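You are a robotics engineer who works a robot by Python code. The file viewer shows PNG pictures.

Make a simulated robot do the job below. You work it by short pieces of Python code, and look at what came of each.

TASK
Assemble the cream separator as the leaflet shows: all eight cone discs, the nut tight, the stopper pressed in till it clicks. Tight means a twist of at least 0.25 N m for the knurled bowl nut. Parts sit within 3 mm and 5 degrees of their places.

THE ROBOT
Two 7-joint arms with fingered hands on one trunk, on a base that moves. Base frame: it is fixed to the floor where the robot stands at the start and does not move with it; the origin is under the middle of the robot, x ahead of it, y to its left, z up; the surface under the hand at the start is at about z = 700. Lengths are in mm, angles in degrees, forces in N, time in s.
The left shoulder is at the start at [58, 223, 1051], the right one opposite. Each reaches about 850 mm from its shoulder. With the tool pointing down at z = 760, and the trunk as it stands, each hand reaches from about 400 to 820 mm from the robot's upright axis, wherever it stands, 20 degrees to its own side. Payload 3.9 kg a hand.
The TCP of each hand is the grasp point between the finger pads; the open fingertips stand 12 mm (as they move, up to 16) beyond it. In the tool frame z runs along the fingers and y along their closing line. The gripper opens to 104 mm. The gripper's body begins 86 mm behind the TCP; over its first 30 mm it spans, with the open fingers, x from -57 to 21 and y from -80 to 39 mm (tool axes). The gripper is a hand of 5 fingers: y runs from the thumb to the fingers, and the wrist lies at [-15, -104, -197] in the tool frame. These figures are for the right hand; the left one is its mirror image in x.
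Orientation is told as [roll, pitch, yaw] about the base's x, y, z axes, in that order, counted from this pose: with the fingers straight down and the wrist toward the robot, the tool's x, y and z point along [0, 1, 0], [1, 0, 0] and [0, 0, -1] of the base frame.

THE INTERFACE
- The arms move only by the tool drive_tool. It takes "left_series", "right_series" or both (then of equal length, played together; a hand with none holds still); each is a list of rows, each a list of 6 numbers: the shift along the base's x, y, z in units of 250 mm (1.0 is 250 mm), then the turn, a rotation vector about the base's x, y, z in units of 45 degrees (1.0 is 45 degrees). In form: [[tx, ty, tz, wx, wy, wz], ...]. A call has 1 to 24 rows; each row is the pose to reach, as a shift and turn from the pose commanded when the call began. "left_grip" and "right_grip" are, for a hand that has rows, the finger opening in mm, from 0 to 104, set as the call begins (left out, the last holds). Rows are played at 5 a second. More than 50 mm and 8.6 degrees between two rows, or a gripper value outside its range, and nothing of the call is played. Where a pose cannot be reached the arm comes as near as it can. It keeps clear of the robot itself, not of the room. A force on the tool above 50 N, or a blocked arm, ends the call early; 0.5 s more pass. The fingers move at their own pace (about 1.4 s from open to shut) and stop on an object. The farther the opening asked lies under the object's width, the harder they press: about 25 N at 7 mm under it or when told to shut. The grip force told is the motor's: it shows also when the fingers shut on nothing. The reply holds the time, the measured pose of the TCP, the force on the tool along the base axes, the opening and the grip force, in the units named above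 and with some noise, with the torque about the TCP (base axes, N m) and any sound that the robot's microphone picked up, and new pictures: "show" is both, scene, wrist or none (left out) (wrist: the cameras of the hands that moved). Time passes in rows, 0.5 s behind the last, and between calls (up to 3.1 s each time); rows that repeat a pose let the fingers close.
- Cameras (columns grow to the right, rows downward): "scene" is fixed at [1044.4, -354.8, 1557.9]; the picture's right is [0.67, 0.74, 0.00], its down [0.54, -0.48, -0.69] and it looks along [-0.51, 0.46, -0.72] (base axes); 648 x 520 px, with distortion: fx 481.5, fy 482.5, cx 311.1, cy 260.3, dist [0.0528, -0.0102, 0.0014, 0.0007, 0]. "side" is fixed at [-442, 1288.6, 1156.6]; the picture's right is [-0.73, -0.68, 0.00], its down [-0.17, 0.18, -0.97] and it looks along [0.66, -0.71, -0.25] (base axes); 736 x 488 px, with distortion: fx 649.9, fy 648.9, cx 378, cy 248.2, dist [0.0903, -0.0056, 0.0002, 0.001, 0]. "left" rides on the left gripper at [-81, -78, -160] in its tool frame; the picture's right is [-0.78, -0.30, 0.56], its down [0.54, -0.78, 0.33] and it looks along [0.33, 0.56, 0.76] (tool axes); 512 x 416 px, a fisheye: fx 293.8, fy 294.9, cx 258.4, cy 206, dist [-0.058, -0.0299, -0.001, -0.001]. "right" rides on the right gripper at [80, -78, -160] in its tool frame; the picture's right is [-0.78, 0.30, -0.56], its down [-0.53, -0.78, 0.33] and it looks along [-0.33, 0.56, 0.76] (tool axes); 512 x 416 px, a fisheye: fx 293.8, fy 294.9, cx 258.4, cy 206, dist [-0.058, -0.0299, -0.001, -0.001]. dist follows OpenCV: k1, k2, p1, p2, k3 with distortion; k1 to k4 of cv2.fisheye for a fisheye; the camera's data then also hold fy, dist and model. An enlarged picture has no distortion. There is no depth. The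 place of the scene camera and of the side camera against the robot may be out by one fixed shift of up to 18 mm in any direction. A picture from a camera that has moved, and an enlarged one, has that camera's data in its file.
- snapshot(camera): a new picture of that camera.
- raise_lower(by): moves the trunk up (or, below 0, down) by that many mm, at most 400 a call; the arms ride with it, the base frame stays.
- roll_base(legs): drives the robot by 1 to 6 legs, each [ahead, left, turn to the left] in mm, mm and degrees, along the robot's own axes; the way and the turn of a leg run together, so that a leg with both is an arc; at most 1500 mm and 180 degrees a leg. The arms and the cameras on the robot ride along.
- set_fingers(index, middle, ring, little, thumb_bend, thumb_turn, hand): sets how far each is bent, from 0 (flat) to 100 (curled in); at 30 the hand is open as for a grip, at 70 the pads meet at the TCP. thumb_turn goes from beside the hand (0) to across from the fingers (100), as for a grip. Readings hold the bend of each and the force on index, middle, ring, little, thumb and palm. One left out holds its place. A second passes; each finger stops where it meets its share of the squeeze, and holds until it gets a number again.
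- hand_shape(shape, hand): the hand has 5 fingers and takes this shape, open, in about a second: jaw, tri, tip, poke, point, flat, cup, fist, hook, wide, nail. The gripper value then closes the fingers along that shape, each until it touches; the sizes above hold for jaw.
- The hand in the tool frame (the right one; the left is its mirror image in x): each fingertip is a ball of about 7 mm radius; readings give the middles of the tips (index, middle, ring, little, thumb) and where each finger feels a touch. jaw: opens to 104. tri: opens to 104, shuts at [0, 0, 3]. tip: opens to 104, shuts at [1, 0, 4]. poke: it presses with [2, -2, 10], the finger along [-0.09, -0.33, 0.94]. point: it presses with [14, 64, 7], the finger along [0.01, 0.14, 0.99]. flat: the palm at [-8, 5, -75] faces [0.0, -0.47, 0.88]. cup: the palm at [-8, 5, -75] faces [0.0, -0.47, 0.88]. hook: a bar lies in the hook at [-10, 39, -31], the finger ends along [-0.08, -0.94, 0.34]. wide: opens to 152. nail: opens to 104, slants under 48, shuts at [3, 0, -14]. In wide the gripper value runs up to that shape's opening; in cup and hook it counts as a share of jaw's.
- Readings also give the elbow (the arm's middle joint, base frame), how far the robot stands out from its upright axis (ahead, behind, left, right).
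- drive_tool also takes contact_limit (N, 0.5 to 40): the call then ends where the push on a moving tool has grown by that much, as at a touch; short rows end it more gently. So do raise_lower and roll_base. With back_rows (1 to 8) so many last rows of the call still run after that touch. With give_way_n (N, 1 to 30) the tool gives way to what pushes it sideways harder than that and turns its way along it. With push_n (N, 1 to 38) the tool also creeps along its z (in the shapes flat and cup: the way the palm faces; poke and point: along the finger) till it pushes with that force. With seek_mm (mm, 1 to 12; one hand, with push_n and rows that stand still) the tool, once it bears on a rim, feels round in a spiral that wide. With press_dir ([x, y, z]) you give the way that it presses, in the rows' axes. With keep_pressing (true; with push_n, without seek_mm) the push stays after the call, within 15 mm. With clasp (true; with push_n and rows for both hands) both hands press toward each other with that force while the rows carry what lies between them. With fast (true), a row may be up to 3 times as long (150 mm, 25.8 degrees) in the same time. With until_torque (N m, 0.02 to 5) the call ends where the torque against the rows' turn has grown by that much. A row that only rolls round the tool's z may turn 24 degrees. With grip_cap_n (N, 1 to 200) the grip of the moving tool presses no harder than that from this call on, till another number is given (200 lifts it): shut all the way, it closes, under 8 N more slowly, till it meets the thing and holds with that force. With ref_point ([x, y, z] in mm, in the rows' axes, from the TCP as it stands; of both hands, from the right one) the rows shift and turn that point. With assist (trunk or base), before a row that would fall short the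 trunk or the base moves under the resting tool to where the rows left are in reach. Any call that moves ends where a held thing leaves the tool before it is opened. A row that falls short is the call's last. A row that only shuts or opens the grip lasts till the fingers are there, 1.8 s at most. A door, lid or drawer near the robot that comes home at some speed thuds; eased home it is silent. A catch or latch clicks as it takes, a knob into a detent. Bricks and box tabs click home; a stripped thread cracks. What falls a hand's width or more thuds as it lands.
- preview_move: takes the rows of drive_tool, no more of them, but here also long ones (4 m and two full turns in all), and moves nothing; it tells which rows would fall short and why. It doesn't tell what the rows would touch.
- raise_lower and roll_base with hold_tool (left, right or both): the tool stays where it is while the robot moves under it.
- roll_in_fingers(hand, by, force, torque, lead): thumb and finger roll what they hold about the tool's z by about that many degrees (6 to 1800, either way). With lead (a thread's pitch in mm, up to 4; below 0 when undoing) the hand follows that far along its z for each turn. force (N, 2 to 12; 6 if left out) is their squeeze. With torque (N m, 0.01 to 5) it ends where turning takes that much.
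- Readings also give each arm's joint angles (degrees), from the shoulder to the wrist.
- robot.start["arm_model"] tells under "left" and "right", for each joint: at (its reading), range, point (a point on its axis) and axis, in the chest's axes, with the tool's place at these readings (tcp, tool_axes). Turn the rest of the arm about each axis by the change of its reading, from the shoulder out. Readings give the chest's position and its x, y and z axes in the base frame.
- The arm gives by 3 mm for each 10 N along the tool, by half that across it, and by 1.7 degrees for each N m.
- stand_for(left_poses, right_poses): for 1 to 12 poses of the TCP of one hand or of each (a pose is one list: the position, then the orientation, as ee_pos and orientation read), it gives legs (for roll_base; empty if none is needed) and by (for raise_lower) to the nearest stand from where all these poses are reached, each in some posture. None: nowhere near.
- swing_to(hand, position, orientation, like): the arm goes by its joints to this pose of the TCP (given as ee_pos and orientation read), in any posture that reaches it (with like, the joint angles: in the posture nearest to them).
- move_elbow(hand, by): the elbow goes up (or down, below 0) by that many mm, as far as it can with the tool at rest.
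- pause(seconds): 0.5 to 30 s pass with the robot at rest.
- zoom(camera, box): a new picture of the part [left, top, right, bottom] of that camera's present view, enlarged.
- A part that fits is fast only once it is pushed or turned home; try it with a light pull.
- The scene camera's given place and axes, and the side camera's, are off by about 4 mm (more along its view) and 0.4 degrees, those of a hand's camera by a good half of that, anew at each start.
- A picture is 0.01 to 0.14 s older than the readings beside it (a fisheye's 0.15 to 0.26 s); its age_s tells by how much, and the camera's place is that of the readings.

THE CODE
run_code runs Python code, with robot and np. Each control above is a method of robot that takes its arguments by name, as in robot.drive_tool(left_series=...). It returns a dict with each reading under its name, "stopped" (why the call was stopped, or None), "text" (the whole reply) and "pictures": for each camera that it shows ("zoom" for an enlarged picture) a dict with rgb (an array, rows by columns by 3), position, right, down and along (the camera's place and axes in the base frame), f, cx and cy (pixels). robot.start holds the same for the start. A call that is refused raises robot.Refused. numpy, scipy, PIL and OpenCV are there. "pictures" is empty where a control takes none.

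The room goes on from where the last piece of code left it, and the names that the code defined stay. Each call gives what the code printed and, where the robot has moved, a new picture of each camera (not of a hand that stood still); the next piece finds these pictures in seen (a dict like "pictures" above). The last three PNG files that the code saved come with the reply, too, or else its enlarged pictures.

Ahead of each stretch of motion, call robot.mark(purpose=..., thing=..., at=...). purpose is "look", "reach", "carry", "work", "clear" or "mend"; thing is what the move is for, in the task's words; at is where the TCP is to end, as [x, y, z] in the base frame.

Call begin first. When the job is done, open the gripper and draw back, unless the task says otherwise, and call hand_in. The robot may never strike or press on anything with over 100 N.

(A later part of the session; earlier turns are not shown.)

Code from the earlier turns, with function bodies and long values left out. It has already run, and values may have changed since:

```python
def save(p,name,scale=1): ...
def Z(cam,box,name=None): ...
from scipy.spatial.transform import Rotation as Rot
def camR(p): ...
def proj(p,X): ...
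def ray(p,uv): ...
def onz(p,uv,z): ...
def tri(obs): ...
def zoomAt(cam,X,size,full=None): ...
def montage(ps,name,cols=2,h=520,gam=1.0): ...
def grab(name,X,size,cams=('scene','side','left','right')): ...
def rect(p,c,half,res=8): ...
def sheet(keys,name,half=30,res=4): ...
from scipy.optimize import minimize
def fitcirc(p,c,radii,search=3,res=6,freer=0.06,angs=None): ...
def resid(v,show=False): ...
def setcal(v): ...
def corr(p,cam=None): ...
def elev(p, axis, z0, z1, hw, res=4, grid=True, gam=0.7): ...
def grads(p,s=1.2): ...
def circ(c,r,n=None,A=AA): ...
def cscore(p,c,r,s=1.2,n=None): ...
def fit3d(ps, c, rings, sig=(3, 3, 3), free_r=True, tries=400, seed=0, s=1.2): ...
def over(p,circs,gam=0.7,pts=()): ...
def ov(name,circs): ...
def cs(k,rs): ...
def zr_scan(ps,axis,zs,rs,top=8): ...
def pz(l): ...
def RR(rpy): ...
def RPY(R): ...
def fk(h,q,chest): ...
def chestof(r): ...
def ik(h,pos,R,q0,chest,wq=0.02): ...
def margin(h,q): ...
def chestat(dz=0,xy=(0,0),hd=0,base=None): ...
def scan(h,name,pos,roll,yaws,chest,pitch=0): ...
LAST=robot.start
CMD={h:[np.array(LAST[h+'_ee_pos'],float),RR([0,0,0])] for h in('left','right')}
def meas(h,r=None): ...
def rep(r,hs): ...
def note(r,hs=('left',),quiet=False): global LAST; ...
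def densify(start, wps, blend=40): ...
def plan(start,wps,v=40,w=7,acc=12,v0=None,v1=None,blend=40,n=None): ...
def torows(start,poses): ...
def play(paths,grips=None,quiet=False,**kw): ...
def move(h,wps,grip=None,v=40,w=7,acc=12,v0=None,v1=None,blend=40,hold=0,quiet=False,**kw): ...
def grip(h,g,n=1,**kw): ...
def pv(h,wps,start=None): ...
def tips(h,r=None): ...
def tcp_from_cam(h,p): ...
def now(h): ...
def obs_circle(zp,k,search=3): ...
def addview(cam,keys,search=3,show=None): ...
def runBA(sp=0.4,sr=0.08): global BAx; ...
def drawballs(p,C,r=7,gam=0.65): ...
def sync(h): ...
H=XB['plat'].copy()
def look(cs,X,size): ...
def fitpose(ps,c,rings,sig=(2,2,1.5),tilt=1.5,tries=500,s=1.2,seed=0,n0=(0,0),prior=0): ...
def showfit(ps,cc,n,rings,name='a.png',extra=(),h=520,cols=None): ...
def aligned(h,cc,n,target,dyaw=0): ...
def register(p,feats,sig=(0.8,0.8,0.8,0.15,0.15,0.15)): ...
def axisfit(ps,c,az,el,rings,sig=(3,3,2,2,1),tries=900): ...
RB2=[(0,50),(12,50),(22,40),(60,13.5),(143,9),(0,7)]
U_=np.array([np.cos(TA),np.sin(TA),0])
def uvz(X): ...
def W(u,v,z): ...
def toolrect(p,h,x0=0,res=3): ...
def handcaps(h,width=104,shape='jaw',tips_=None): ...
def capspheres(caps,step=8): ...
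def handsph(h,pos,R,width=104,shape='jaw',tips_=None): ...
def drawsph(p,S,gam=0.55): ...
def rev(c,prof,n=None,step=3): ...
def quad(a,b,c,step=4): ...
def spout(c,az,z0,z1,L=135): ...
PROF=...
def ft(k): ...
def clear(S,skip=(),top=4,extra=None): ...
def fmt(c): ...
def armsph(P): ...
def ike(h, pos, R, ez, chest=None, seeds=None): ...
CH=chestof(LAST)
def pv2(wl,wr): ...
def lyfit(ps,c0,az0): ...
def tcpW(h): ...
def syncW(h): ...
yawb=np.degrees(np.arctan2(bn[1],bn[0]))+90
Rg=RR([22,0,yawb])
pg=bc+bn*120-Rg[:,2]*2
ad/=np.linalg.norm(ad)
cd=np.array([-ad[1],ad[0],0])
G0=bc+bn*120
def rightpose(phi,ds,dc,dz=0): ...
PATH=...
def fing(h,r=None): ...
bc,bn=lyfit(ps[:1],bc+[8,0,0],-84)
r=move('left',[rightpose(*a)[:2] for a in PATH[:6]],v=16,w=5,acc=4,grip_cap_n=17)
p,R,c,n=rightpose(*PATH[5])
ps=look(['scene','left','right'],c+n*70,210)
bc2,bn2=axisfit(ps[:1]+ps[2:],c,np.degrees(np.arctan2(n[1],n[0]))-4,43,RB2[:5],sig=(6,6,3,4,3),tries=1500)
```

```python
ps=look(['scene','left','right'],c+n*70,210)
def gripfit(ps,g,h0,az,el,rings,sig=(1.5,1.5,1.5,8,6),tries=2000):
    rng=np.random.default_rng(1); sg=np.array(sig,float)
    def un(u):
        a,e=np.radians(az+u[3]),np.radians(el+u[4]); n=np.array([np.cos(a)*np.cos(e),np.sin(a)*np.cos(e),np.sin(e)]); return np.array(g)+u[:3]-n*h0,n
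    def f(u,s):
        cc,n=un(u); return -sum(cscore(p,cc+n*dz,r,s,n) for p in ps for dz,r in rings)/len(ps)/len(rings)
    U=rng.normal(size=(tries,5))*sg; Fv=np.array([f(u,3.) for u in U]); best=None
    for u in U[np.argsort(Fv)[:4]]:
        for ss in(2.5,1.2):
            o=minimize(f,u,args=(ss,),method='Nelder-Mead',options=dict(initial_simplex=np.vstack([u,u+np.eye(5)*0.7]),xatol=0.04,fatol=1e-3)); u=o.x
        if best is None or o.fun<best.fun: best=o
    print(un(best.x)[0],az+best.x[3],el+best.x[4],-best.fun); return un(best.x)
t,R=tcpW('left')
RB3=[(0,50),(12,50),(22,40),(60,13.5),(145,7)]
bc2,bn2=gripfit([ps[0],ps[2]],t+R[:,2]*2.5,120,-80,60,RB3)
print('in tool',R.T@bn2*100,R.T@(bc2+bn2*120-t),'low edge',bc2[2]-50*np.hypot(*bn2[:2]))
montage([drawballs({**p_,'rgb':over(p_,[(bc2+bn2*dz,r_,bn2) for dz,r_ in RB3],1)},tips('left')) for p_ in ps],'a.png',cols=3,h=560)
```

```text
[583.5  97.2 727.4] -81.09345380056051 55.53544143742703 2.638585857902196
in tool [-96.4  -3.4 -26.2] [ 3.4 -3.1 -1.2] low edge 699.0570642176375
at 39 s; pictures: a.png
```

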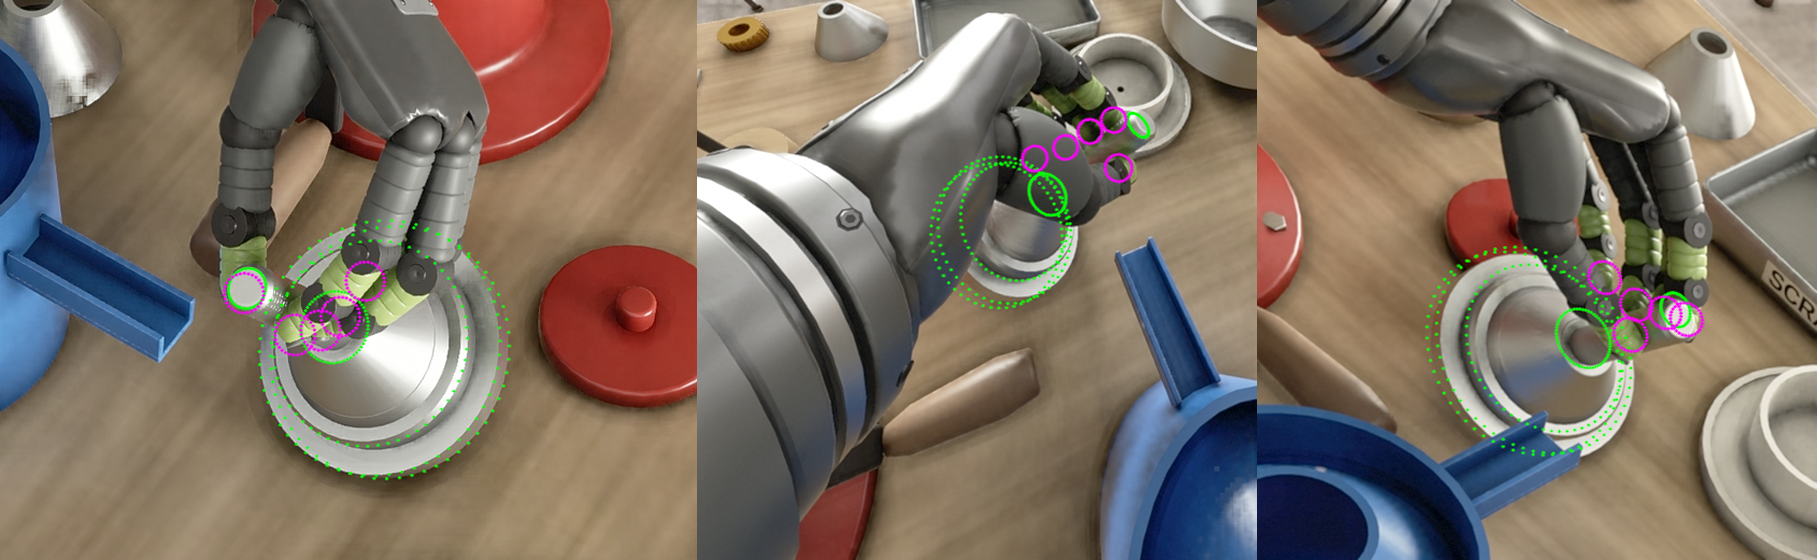

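```python
bc2,bn2=gripfit(ps[:2],t+R[:,2]*2.5,120,-78,61,RB3,sig=(1.5,1.5,1.5,4,3))
print('in tool',R.T@bn2*100,R.T@(bc2+bn2*120-t),'low edge',bc2[2]-50*np.hypot(*bn2[:2]))
montage([over(p_,[(bc2+bn2*dz,r_,bn2) for dz,r_ in RB3]) for p_ in ps[:2]],'a.png',cols=3,h=700)
```

```text
[589.2  87.5 724.6] -83.18270164720396 59.67724659237038 2.0056930620615514
in tool [-94.2  -4.9 -33.2] [-0.3 -1.5 -0.6] low edge 699.3986280700161
at 39 s; pictures: a.png
```

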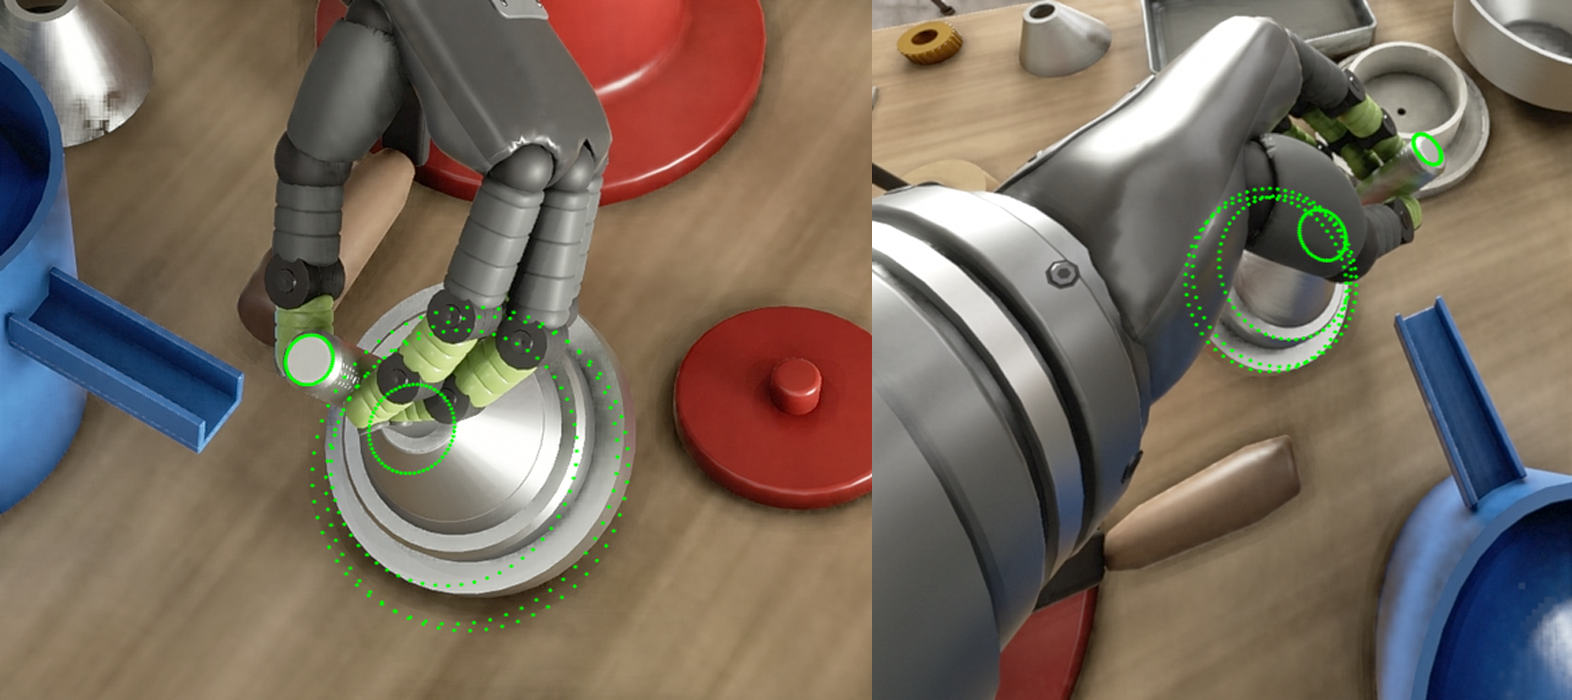

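```python
def hp_(lean,ds,dc,z):
    R=RR([lean,0,yawb]); g=G0+ad*ds+cd*dc; g[2]=z; return g-R[:,2]*2,R
WP=[hp_(-50,-44,29,829),hp_(-60,-58,27,838),hp_(-68,-66,25,872)]
q=LAST['left_joint angles']
for p,R in WP:
    q,e1,e2,P=ik('left',p,R,q,CH); print(p,fmt(clear(handsph('left',p,R,16,'jaw'),('base',),2)),fmt(clear(armsph(P),top=1)))
if min(clear(handsph('left',p,R,16,'jaw'),('base',),1)[0][1] for p,R in WP)>12:
    r=move('left',WP,v=14,w=4.5,acc=4); fing('left')
    t,R=tcpW('left')
    ps=look(['scene','left','right'],t-[0,0,50],210)
    bc2,bn2=gripfit([ps[0],ps[2]],t,120,-81,83,RB3,sig=(1.5,1.5,1.5,25,5))
    print('in tool',R.T@bn2*100,R.T@(bc2+bn2*120-t))
    montage([over(p_,[(bc2+bn2*dz,r_,bn2) for dz,r_ in RB3]) for p_ in ps],'a.png',cols=3,h=560)
```

```text
[592.   45.5 830.3] bspout:46 housing:61 housing:61
[586.9  58.9 839. ] housing:27 bspout:55 housing:35
[583.2  66.4 872.7] housing:29 bspout:85 housing:37
t=41.7 stopped=None
 left pos [583.5, 65.4, 874.2] rpy [-67.9, 0.1, 12.6] (cmd [583.2  66.4 872.7] [-68.    0.   12.6]) F [0.5, -0.9, -3.1] T [0.09, 0.06, -0.03] w 13.7 gf 16.6
   ff [11.1, 4.2, 0.7, 0.0, 13.9, 0.0] q [46.7, 40.9, -61.2, 92.8, 34.6, -14.9, 99.1] elbow [213.2, 425.5, 966.7]
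 chest [-11.7, -0.9, 1148.8] ["left joints allow a turn about the tool's z of: [110.0, -160.0]"]
 tips [[-4.5, 11.3, 3.6], [10.9, 14.7, 2.2], [27.9, 6.0, -0.7], [42.2, 9.9, -11.7], [2.5, -14.4, 2.4]] 
 touch [[-4.1, 8.3, 2.9], [9.6, 9.1, 4.1], [23.1, 3.6, 6.0], None, [1.5, -9.1, 2.0]] ff [11.1, 4.2, 0.7, 0.0, 13.9, 0.0] bend [67.0, 66.0, 71.0, 69.0, 64.0, 100.0]
[591.   42.  759.5] -79.1097948122932 100.8947095534245 1.8403103160214613
in tool [-84.1   0.5 -54.1] [-1.9  2.2 -0.8]
at 42 s; pictures: scene, left, side, a.png
```

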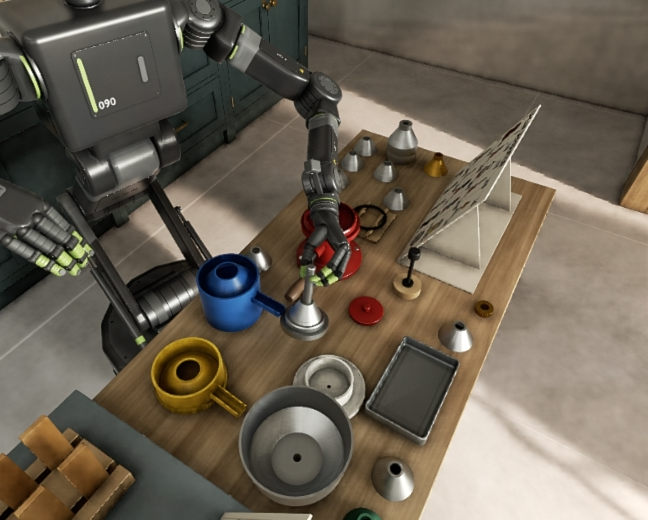

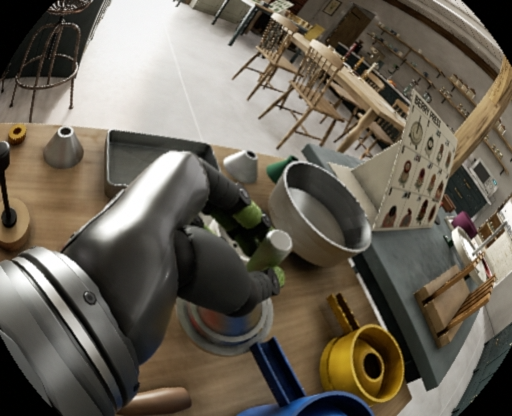

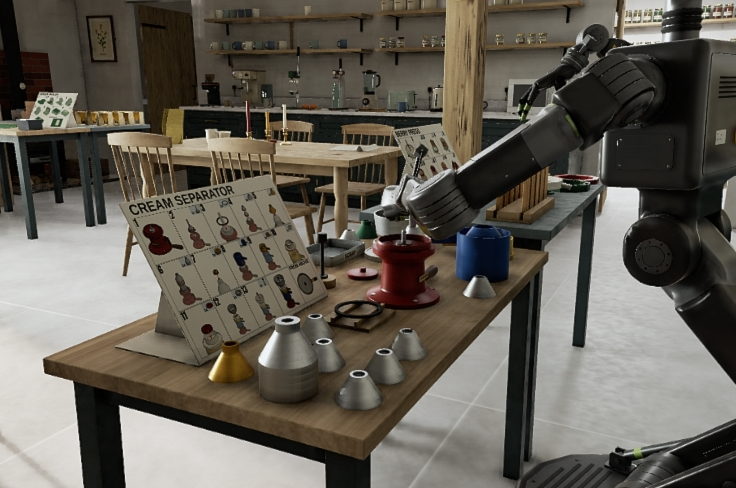

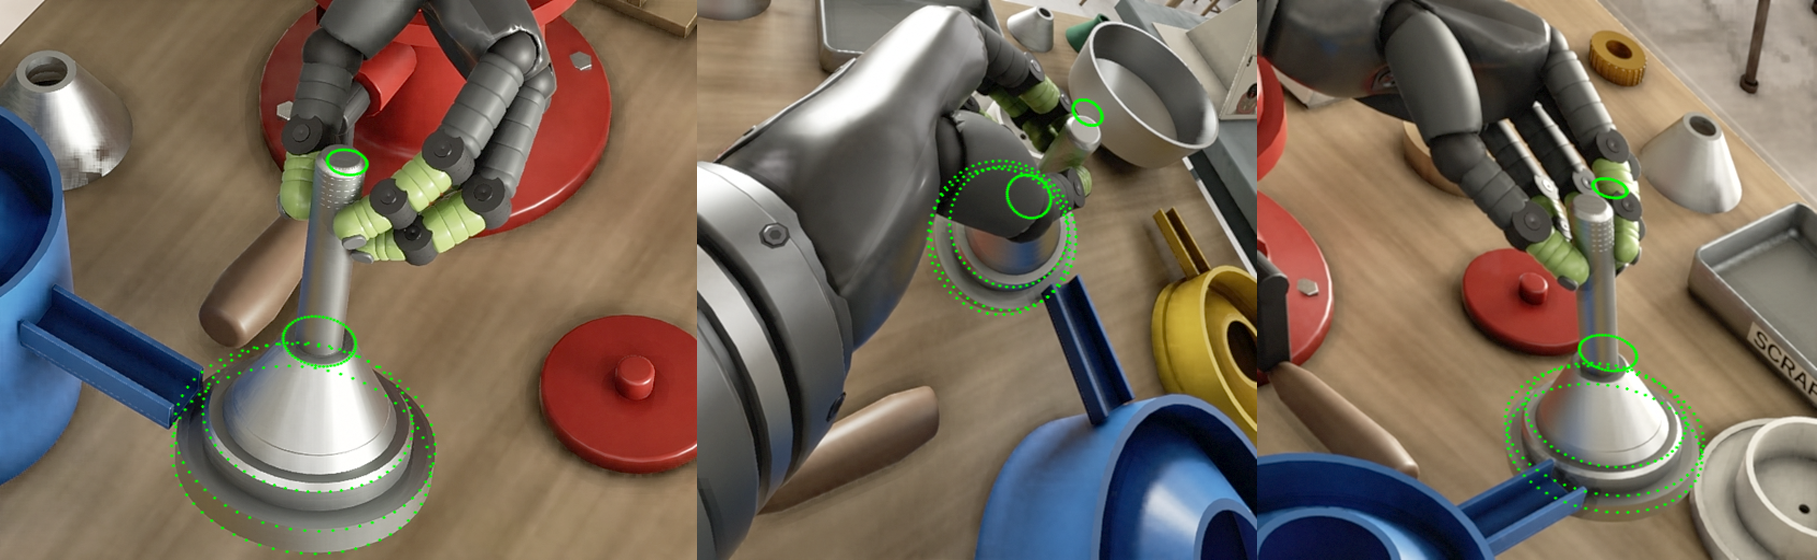

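```python
bc2,bn2=gripfit(ps,t+[1,-2,-4],120,-79,101,RB3,sig=(2,2,2,8,2))
print('in tool',R.T@bn2*100,R.T@(bc2+bn2*120-t))
Pb=rev(bc2,PROF['base'],bn2,3); print(fmt(clear(np.c_[Pb,np.zeros(len(Pb))],('base',),3)))
montage([over(p_,[(bc2+bn2*dz,r_,bn2) for dz,r_ in RB3]) for p_ in ps],'a.png',cols=3,h=560)
```

```text
[590.1  44.7 755.3] -65.36370033231641 100.26410212005489 1.945136021496347
in tool [-84.8  -3.8 -52.8] [ 2.2 -3.3 -0.2]
bspout:1 cham:37 table:46
at 42 s; pictures: a.png
```

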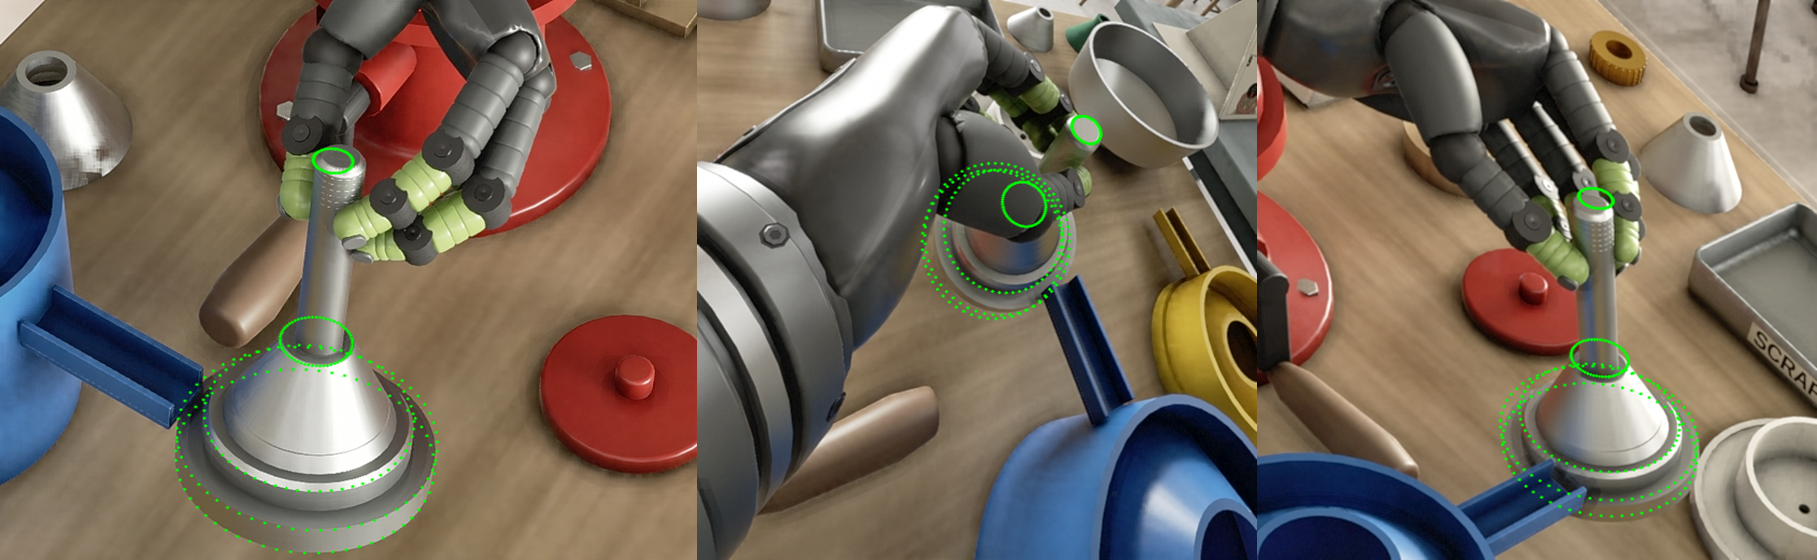

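```python
t=syncW('left')
nt=np.array([-0.845,-0.02,-0.535]); nt/=np.linalg.norm(nt); bt=np.array([2.5,-1.5,0.5])-120*nt
def upright(Rn,nt):
    n=Rn@nt; ax=np.cross(n,[0,0,1]); s=np.linalg.norm(ax); return Rot.from_rotvec(ax/s*np.arcsin(s)).as_matrix()@Rn
R1=upright(RR([-58,0,yawb]),nt); print(RPY(R1))
pH=np.array([H[0],H[1],862.])-R1@bt
WP=[(t+U_*14+[0,0,3],R1,8),(t+U_*12+[0,5,125],R1,45),(pH+[0,0,18],R1,12),(pH,R1)]
robot.mark(purpose='carry',thing='bowl base',at=[float(pH[0]),float(pH[1]),float(pH[2]-34)])
r=move('left',WP,v=30,w=4,acc=6); fing('left')
ps=look(['scene','side'],[H[0],H[1],915],180)
cc,n=fitpose(ps,[H[0],H[1],862],RB3,sig=(4,4,1.5),tilt=2,tries=1200); showfit(ps,cc,n,RB3,cols=2); print(cc-H)
t,R=tcpW('left'); print('in tool',R.T@n*100,R.T@(cc+n*120-t))
```

```text
[-57.7   1.1  12.6]
t=45.7 stopped=None
 left pos [450.3, 248.3, 985.5] rpy [-57.8, 1.2, 12.4] (cmd [452.1 247.3 984.3] [-57.7   1.1  12.6]) F [-0.2, 0.4, -3.8] T [0.02, 0.01, -0.01] w 12.7 gf 17.2
   ff [11.2, 2.0, 0.0, 0.0, 12.7, 0.0] q [60.1, 88.0, -69.6, 122.1, 87.8, -15.9, 64.0] elbow [56.2, 550.4, 1137.4]
 chest [-11.8, 0.9, 1149.9] ["left joints allow a turn about the tool's z of: [0.0, -170.0]"]
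 tips [[-6.7, 11.2, 4.2], [12.1, 13.9, 2.9], [27.9, 6.0, -0.7], [42.2, 9.9, -11.7], [0.2, -14.2, 2.1]] 
 touch [[-4.8, 7.5, 2.1], [10.0, 7.3, 4.8], None, None, [-0.6, -8.4, 1.8]] ff [11.2, 2.0, 0.0, 0.0, 12.7, 0.0] bend [67.0, 66.0, 71.0, 69.0, 64.0, 100.0]
fit [448.67, 238.28, 863.63] tilt [-0.52, 5.5] score 2.75
[-1.7 -9.6 35.9]
in tool [-79.2  -0.8 -61.1] [ 3.6 -1.6 -0.5]
at 46 s; pictures: scene, left, side, a.png
```

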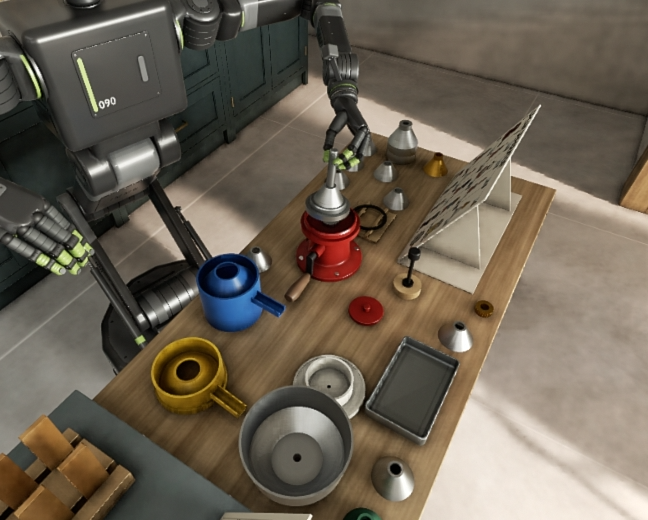

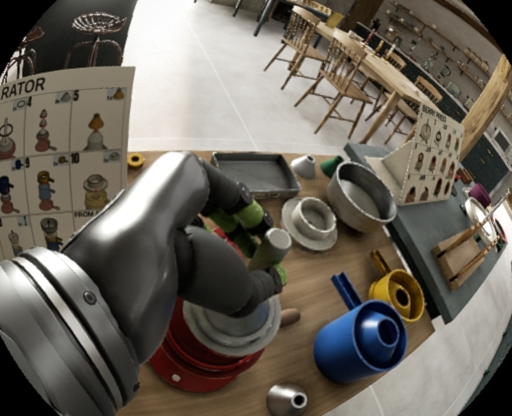

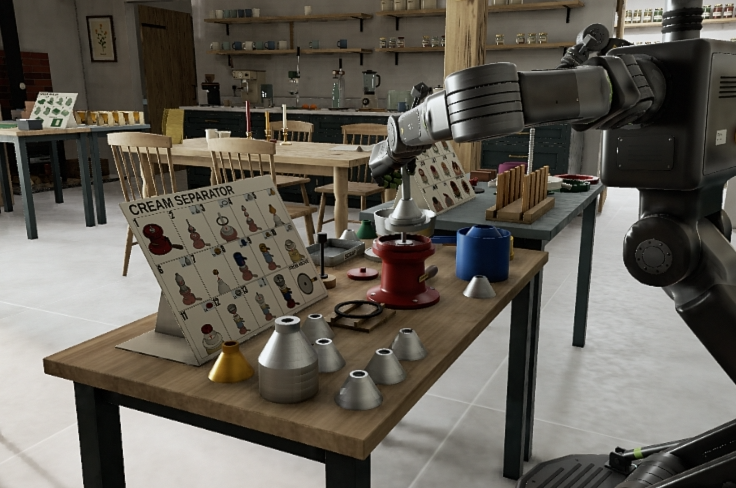

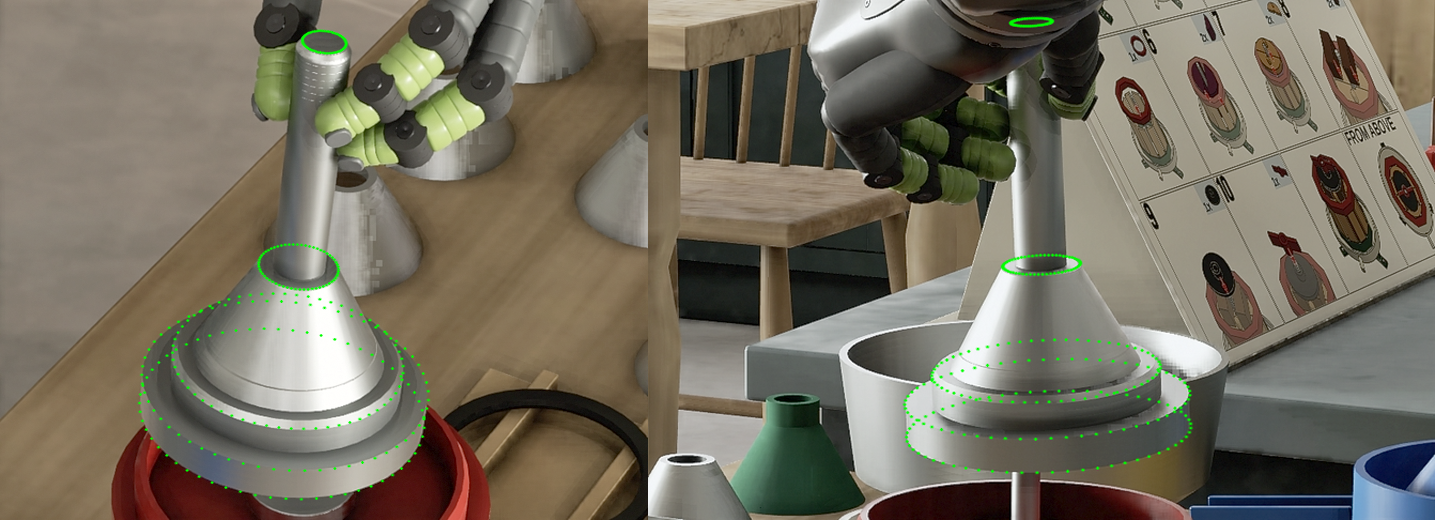

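```python
p0,Rc=CMD['left']; g=cc+n*120
d1=np.array([H[0]-cc[0],H[1]-cc[1],0]); d2=np.array([H[0]-g[0],H[1]-g[1],0])
R2=upright(Rc,Rc.T@n)
WP=[(p0+d1+[0,0,-4],Rc,2),(p0+d1+[0,0,-12],Rc,2),(p0+d2+[0,0,-21],R2,3),(p0+d2+[0,0,-38],R2)]
r=move('left',WP,v=4.5,w=2,acc=3,v0=3,v1=2,contact_limit=6); fing('left')
ps=look(['scene','side'],[H[0],H[1],895],190)
cc,n=fitpose(ps,[H[0],H[1],meas('left')[0][2]-121.5],RB3,sig=(1.5,1.5,1.5),tilt=1,tries=600); showfit(ps,cc,n,RB3,cols=2); print(cc-H)
```

```text
t=47.5 stopped=stopped in row 6 (left hand): the force on the tool changed by as much as was asked; the commanded pose now lies on the row's line, as far along as the tool got
 left pos [452.2, 259.6, 976.2] rpy [-57.3, 1.1, 12.4] (cmd [452.2 259.6 976.2] [-57.3   1.1  12.4]) F [-1.2, 0.2, 0.2] T [-0.01, 0.04, -0.02] w 12.7 gf 16.8
   ff [11.0, 2.6, 0.1, 0.0, 13.0, 0.0] q [59.0, 88.2, -69.9, 120.1, 94.7, -14.9, 55.8] elbow [54.7, 550.1, 1136.5]
 chest [-12.1, 0.9, 1149.9] ["left joints allow a turn about the tool's z of: [0.0, -170.0]", "stopped in row 6 (left hand): the force on the tool changed by as much as was asked; the commanded pose now lies on the row's line, as far along as the tool got"]
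 tips [[-9.0, 9.3, 3.8], [11.2, 13.3, 3.2], [27.9, 6.0, -0.7], [42.2, 9.9, -11.7], [-0.5, -13.6, 2.2]] 
 touch [[-7.3, 6.8, 1.7], [8.1, 8.1, 4.7], None, None, [0.0, -8.8, 2.0]] ff [11.0, 2.6, 0.1, 0.0, 13.0, 0.0] bend [68.0, 67.0, 71.0, 69.0, 64.0, 100.0]
fit [454.35, 249.36, 855.72] tilt [-2.4, 5.46] score 2.70
[ 4.   1.5 28. ]
at 47 s; pictures: scene, left, side, a.png
```

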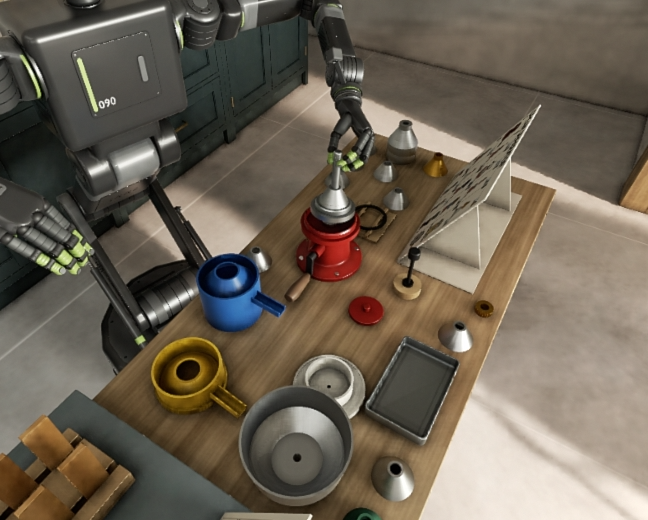

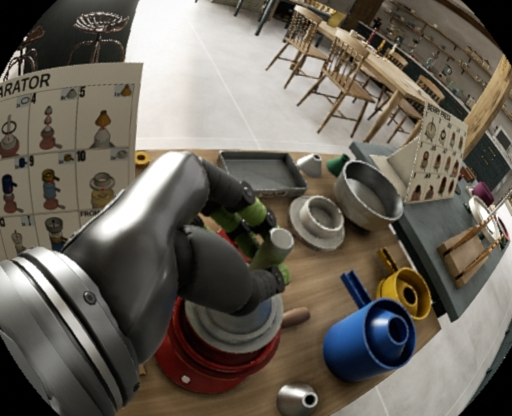

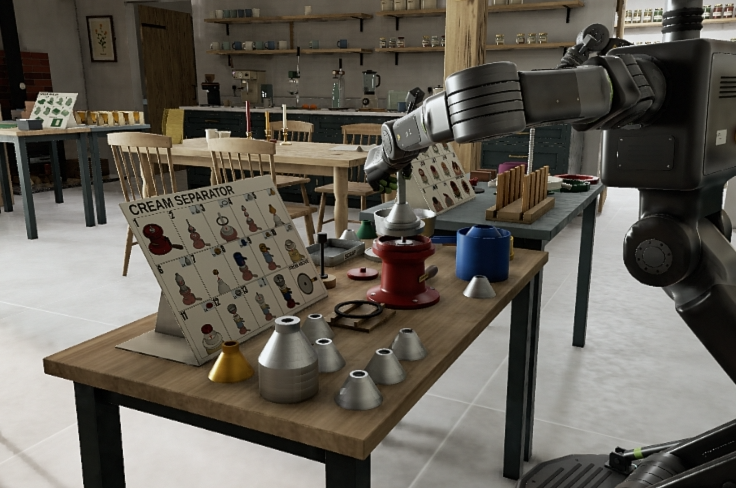

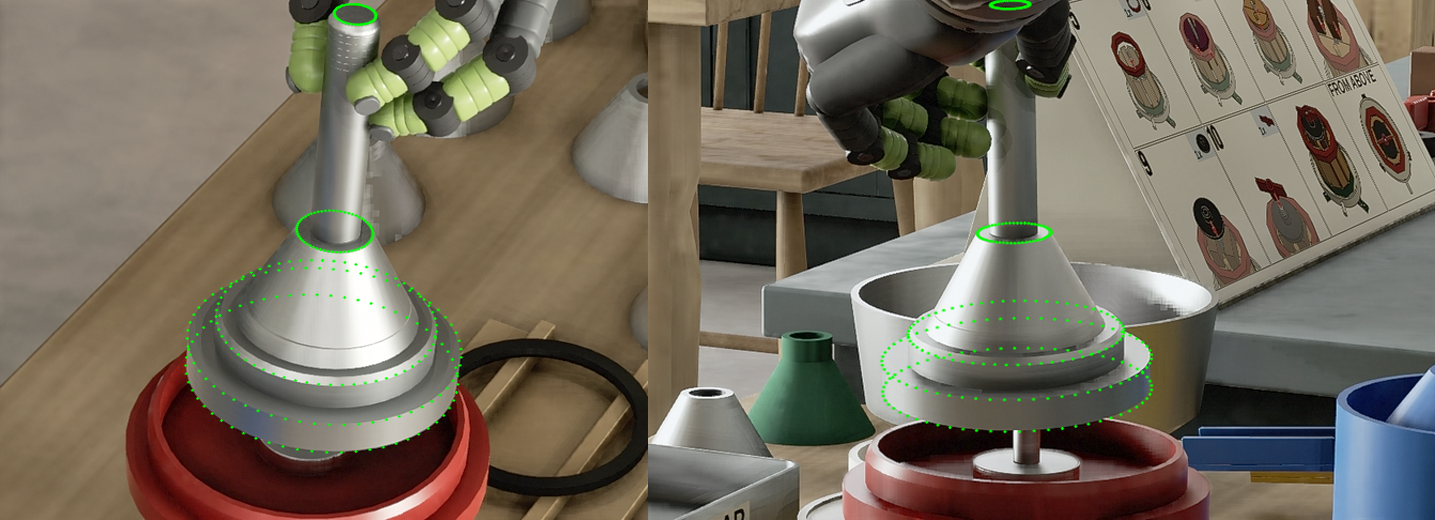

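```python
p0,Rc=CMD['left']
r=move('left',[(p0+[-1.5,-1.2,5],Rc)],v=3,acc=3,v0=3,v1=2,grip_cap_n=12); fing('left')
ps=look(['scene','side'],[H[0],H[1],900],170)
cc,n=fitpose(ps,[H[0]+1,H[1],858.5],RB3,sig=(2.5,2,1),tilt=1.2,tries=900,n0=(-1.5,5.5)); showfit(ps,cc,n,RB3,cols=2); print(cc-H)
```

```text
t=49.1 stopped=None
 left pos [452.2, 258.3, 976.9] rpy [-56.5, 0.9, 12.5] (cmd [450.7 258.4 981.2] [-57.3   1.1  12.4]) F [1.9, 0.1, -1.8] T [0.1, -0.14, 0.03] w 7.5 gf 11.7
   ff [0.0, 1.9, 4.7, 0.0, 7.7, 0.1] q [59.4, 88.3, -69.5, 120.9, 90.5, -15.9, 59.8] elbow [54.7, 550.1, 1136.5]
 chest [-11.7, 0.9, 1149.9] ["left joints allow a turn about the tool's z of: [0.0, -170.0]"]
 tips [[-6.4, 2.8, 2.0], [11.4, 12.0, 2.8], [27.9, 10.9, 1.8], [41.2, 6.2, -11.9], [-2.4, -7.8, 2.8]] 
 touch [None, [13.2, 7.4, 0.1], [25.9, 7.4, 2.8], None, [-1.7, -5.8, -5.6]] ff [0.0, 1.9, 4.7, 0.0, 7.7, 0.1] bend [72.0, 67.0, 67.0, 71.0, 67.0, 100.0]
fit [455.65, 242.46, 855.3] tilt [2.5, 7.29] score 1.18
[ 5.3 -5.4 27.6]
at 49 s; pictures: scene, left, side, a.png
```

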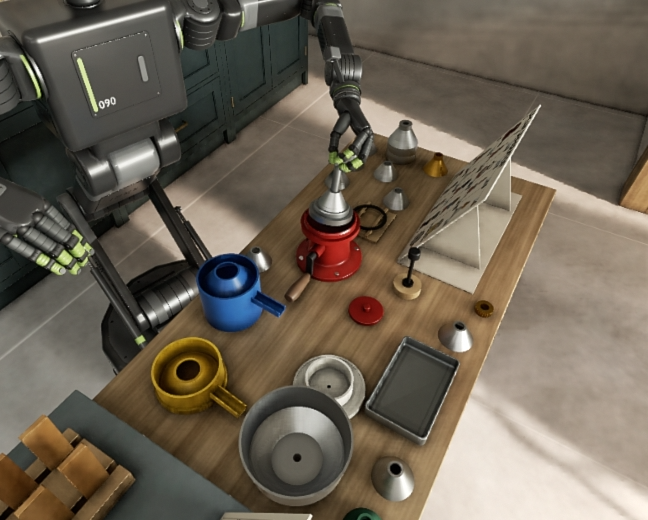

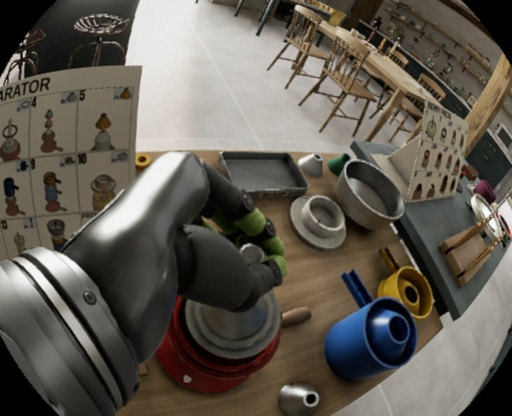

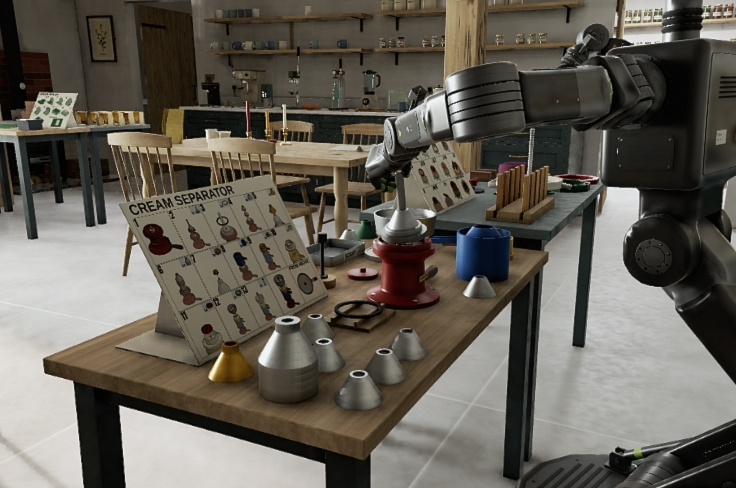

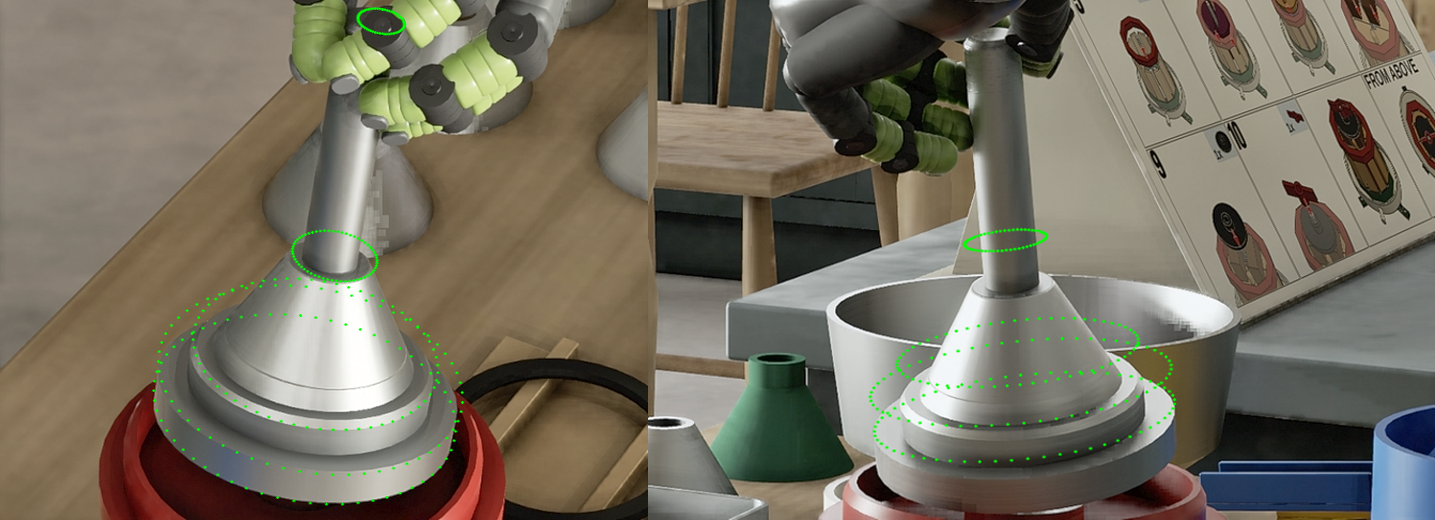

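```python
ps=look(['scene','side'],[H[0],H[1],895],190)
cc,n=fitpose(ps,[H[0],H[1],841],RB3,sig=(1.5,1.5,2.5),tilt=2.5,tries=1500,n0=(-3,9)); showfit(ps,cc,n,RB3,cols=2); print(cc-H)
t,R=tcpW('left'); print(t,CMD['left'][0],'top in tool',R.T@(cc+n*145-t),R.T@n*100)
montage(look(['left','right'],t,120),'b.png',gam=0.6)
```

```text
fit [450.45, 246.78, 843.58] tilt [-2.41, 10.97] score 2.80
[ 0.1 -1.1 15.9]
[452.  257.5 978.7] [450.7 258.4 981.2] top in tool [  4.1  -3.9 -19. ] [-71.2  -1.4 -70.2]
at 49 s; pictures: a.png, b.png
```

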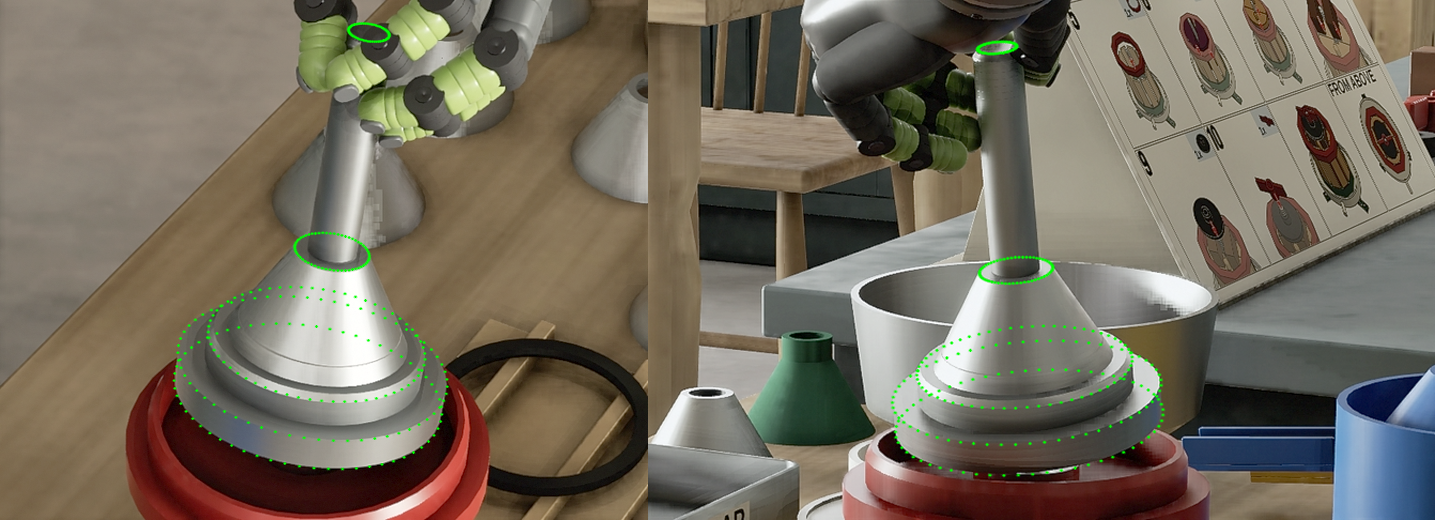

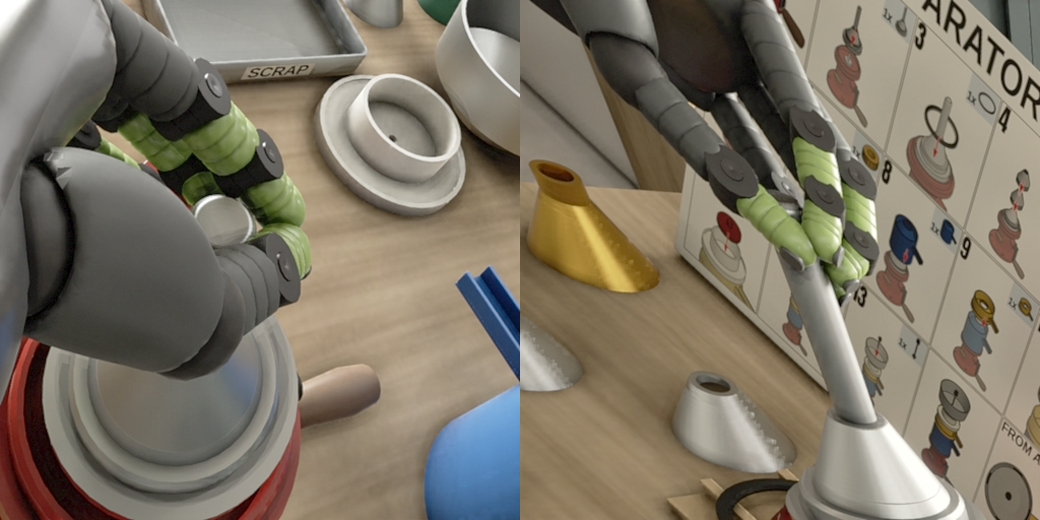

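```python
robot.mark(purpose='work',thing='bowl base',at=[457.,235.,962.])
p0,Rc=CMD['left']
r=move('left',[(p0+[6,-23,-3.5],Rc,4),(p0+[6.5,-25,-17],Rc)],v=5,acc=3,v0=3,v1=2,contact_limit=9); fing('left')
ps=look(['scene','side'],[H[0],H[1],890],190)
cc,n=fitpose(ps,[H[0],H[1],832],RB3,sig=(0.7,0.7,5),tilt=2.5,tries=1500); showfit(ps,cc,n,RB3,cols=2); print(cc-H)
```

```text
t=51.3 stopped=None
 left pos [457.5, 232.0, 961.3] rpy [-56.6, 0.9, 12.4] (cmd [457.2 233.4 964.2] [-57.3   1.1  12.4]) F [1.8, -0.9, 2.1] T [0.05, -0.03, 0.0] w 3.7 gf 12.2
   ff [0.0, 0.0, 2.3, 0.2, 1.9, 0.0] q [57.5, 83.8, -69.5, 121.7, 70.7, -16.0, 78.0] elbow [73.1, 545.5, 1123.2]
 chest [-11.8, -0.4, 1148.7] ["left joints allow a turn about the tool's z of: [0.0, -140.0]"]
 tips [[-6.0, 4.6, 3.2], [9.6, 5.5, 1.5], [27.2, 11.1, -0.1], [43.0, 5.0, -11.8], [-2.3, -6.0, 1.0]] 
 touch [None, None, [29.0, 6.1, -2.0], None, [1.9, -10.3, -20.1]] ff [0.0, 0.0, 2.3, 0.2, 1.9, 0.0] bend [71.0, 71.0, 68.0, 71.0, 69.0, 100.0]
fit [450.59, 247.25, 828.78] tilt [-1.65, 2.59] score 2.87
[ 0.2 -0.6  1.1]
at 51 s; pictures: scene, left, side, a.png
```

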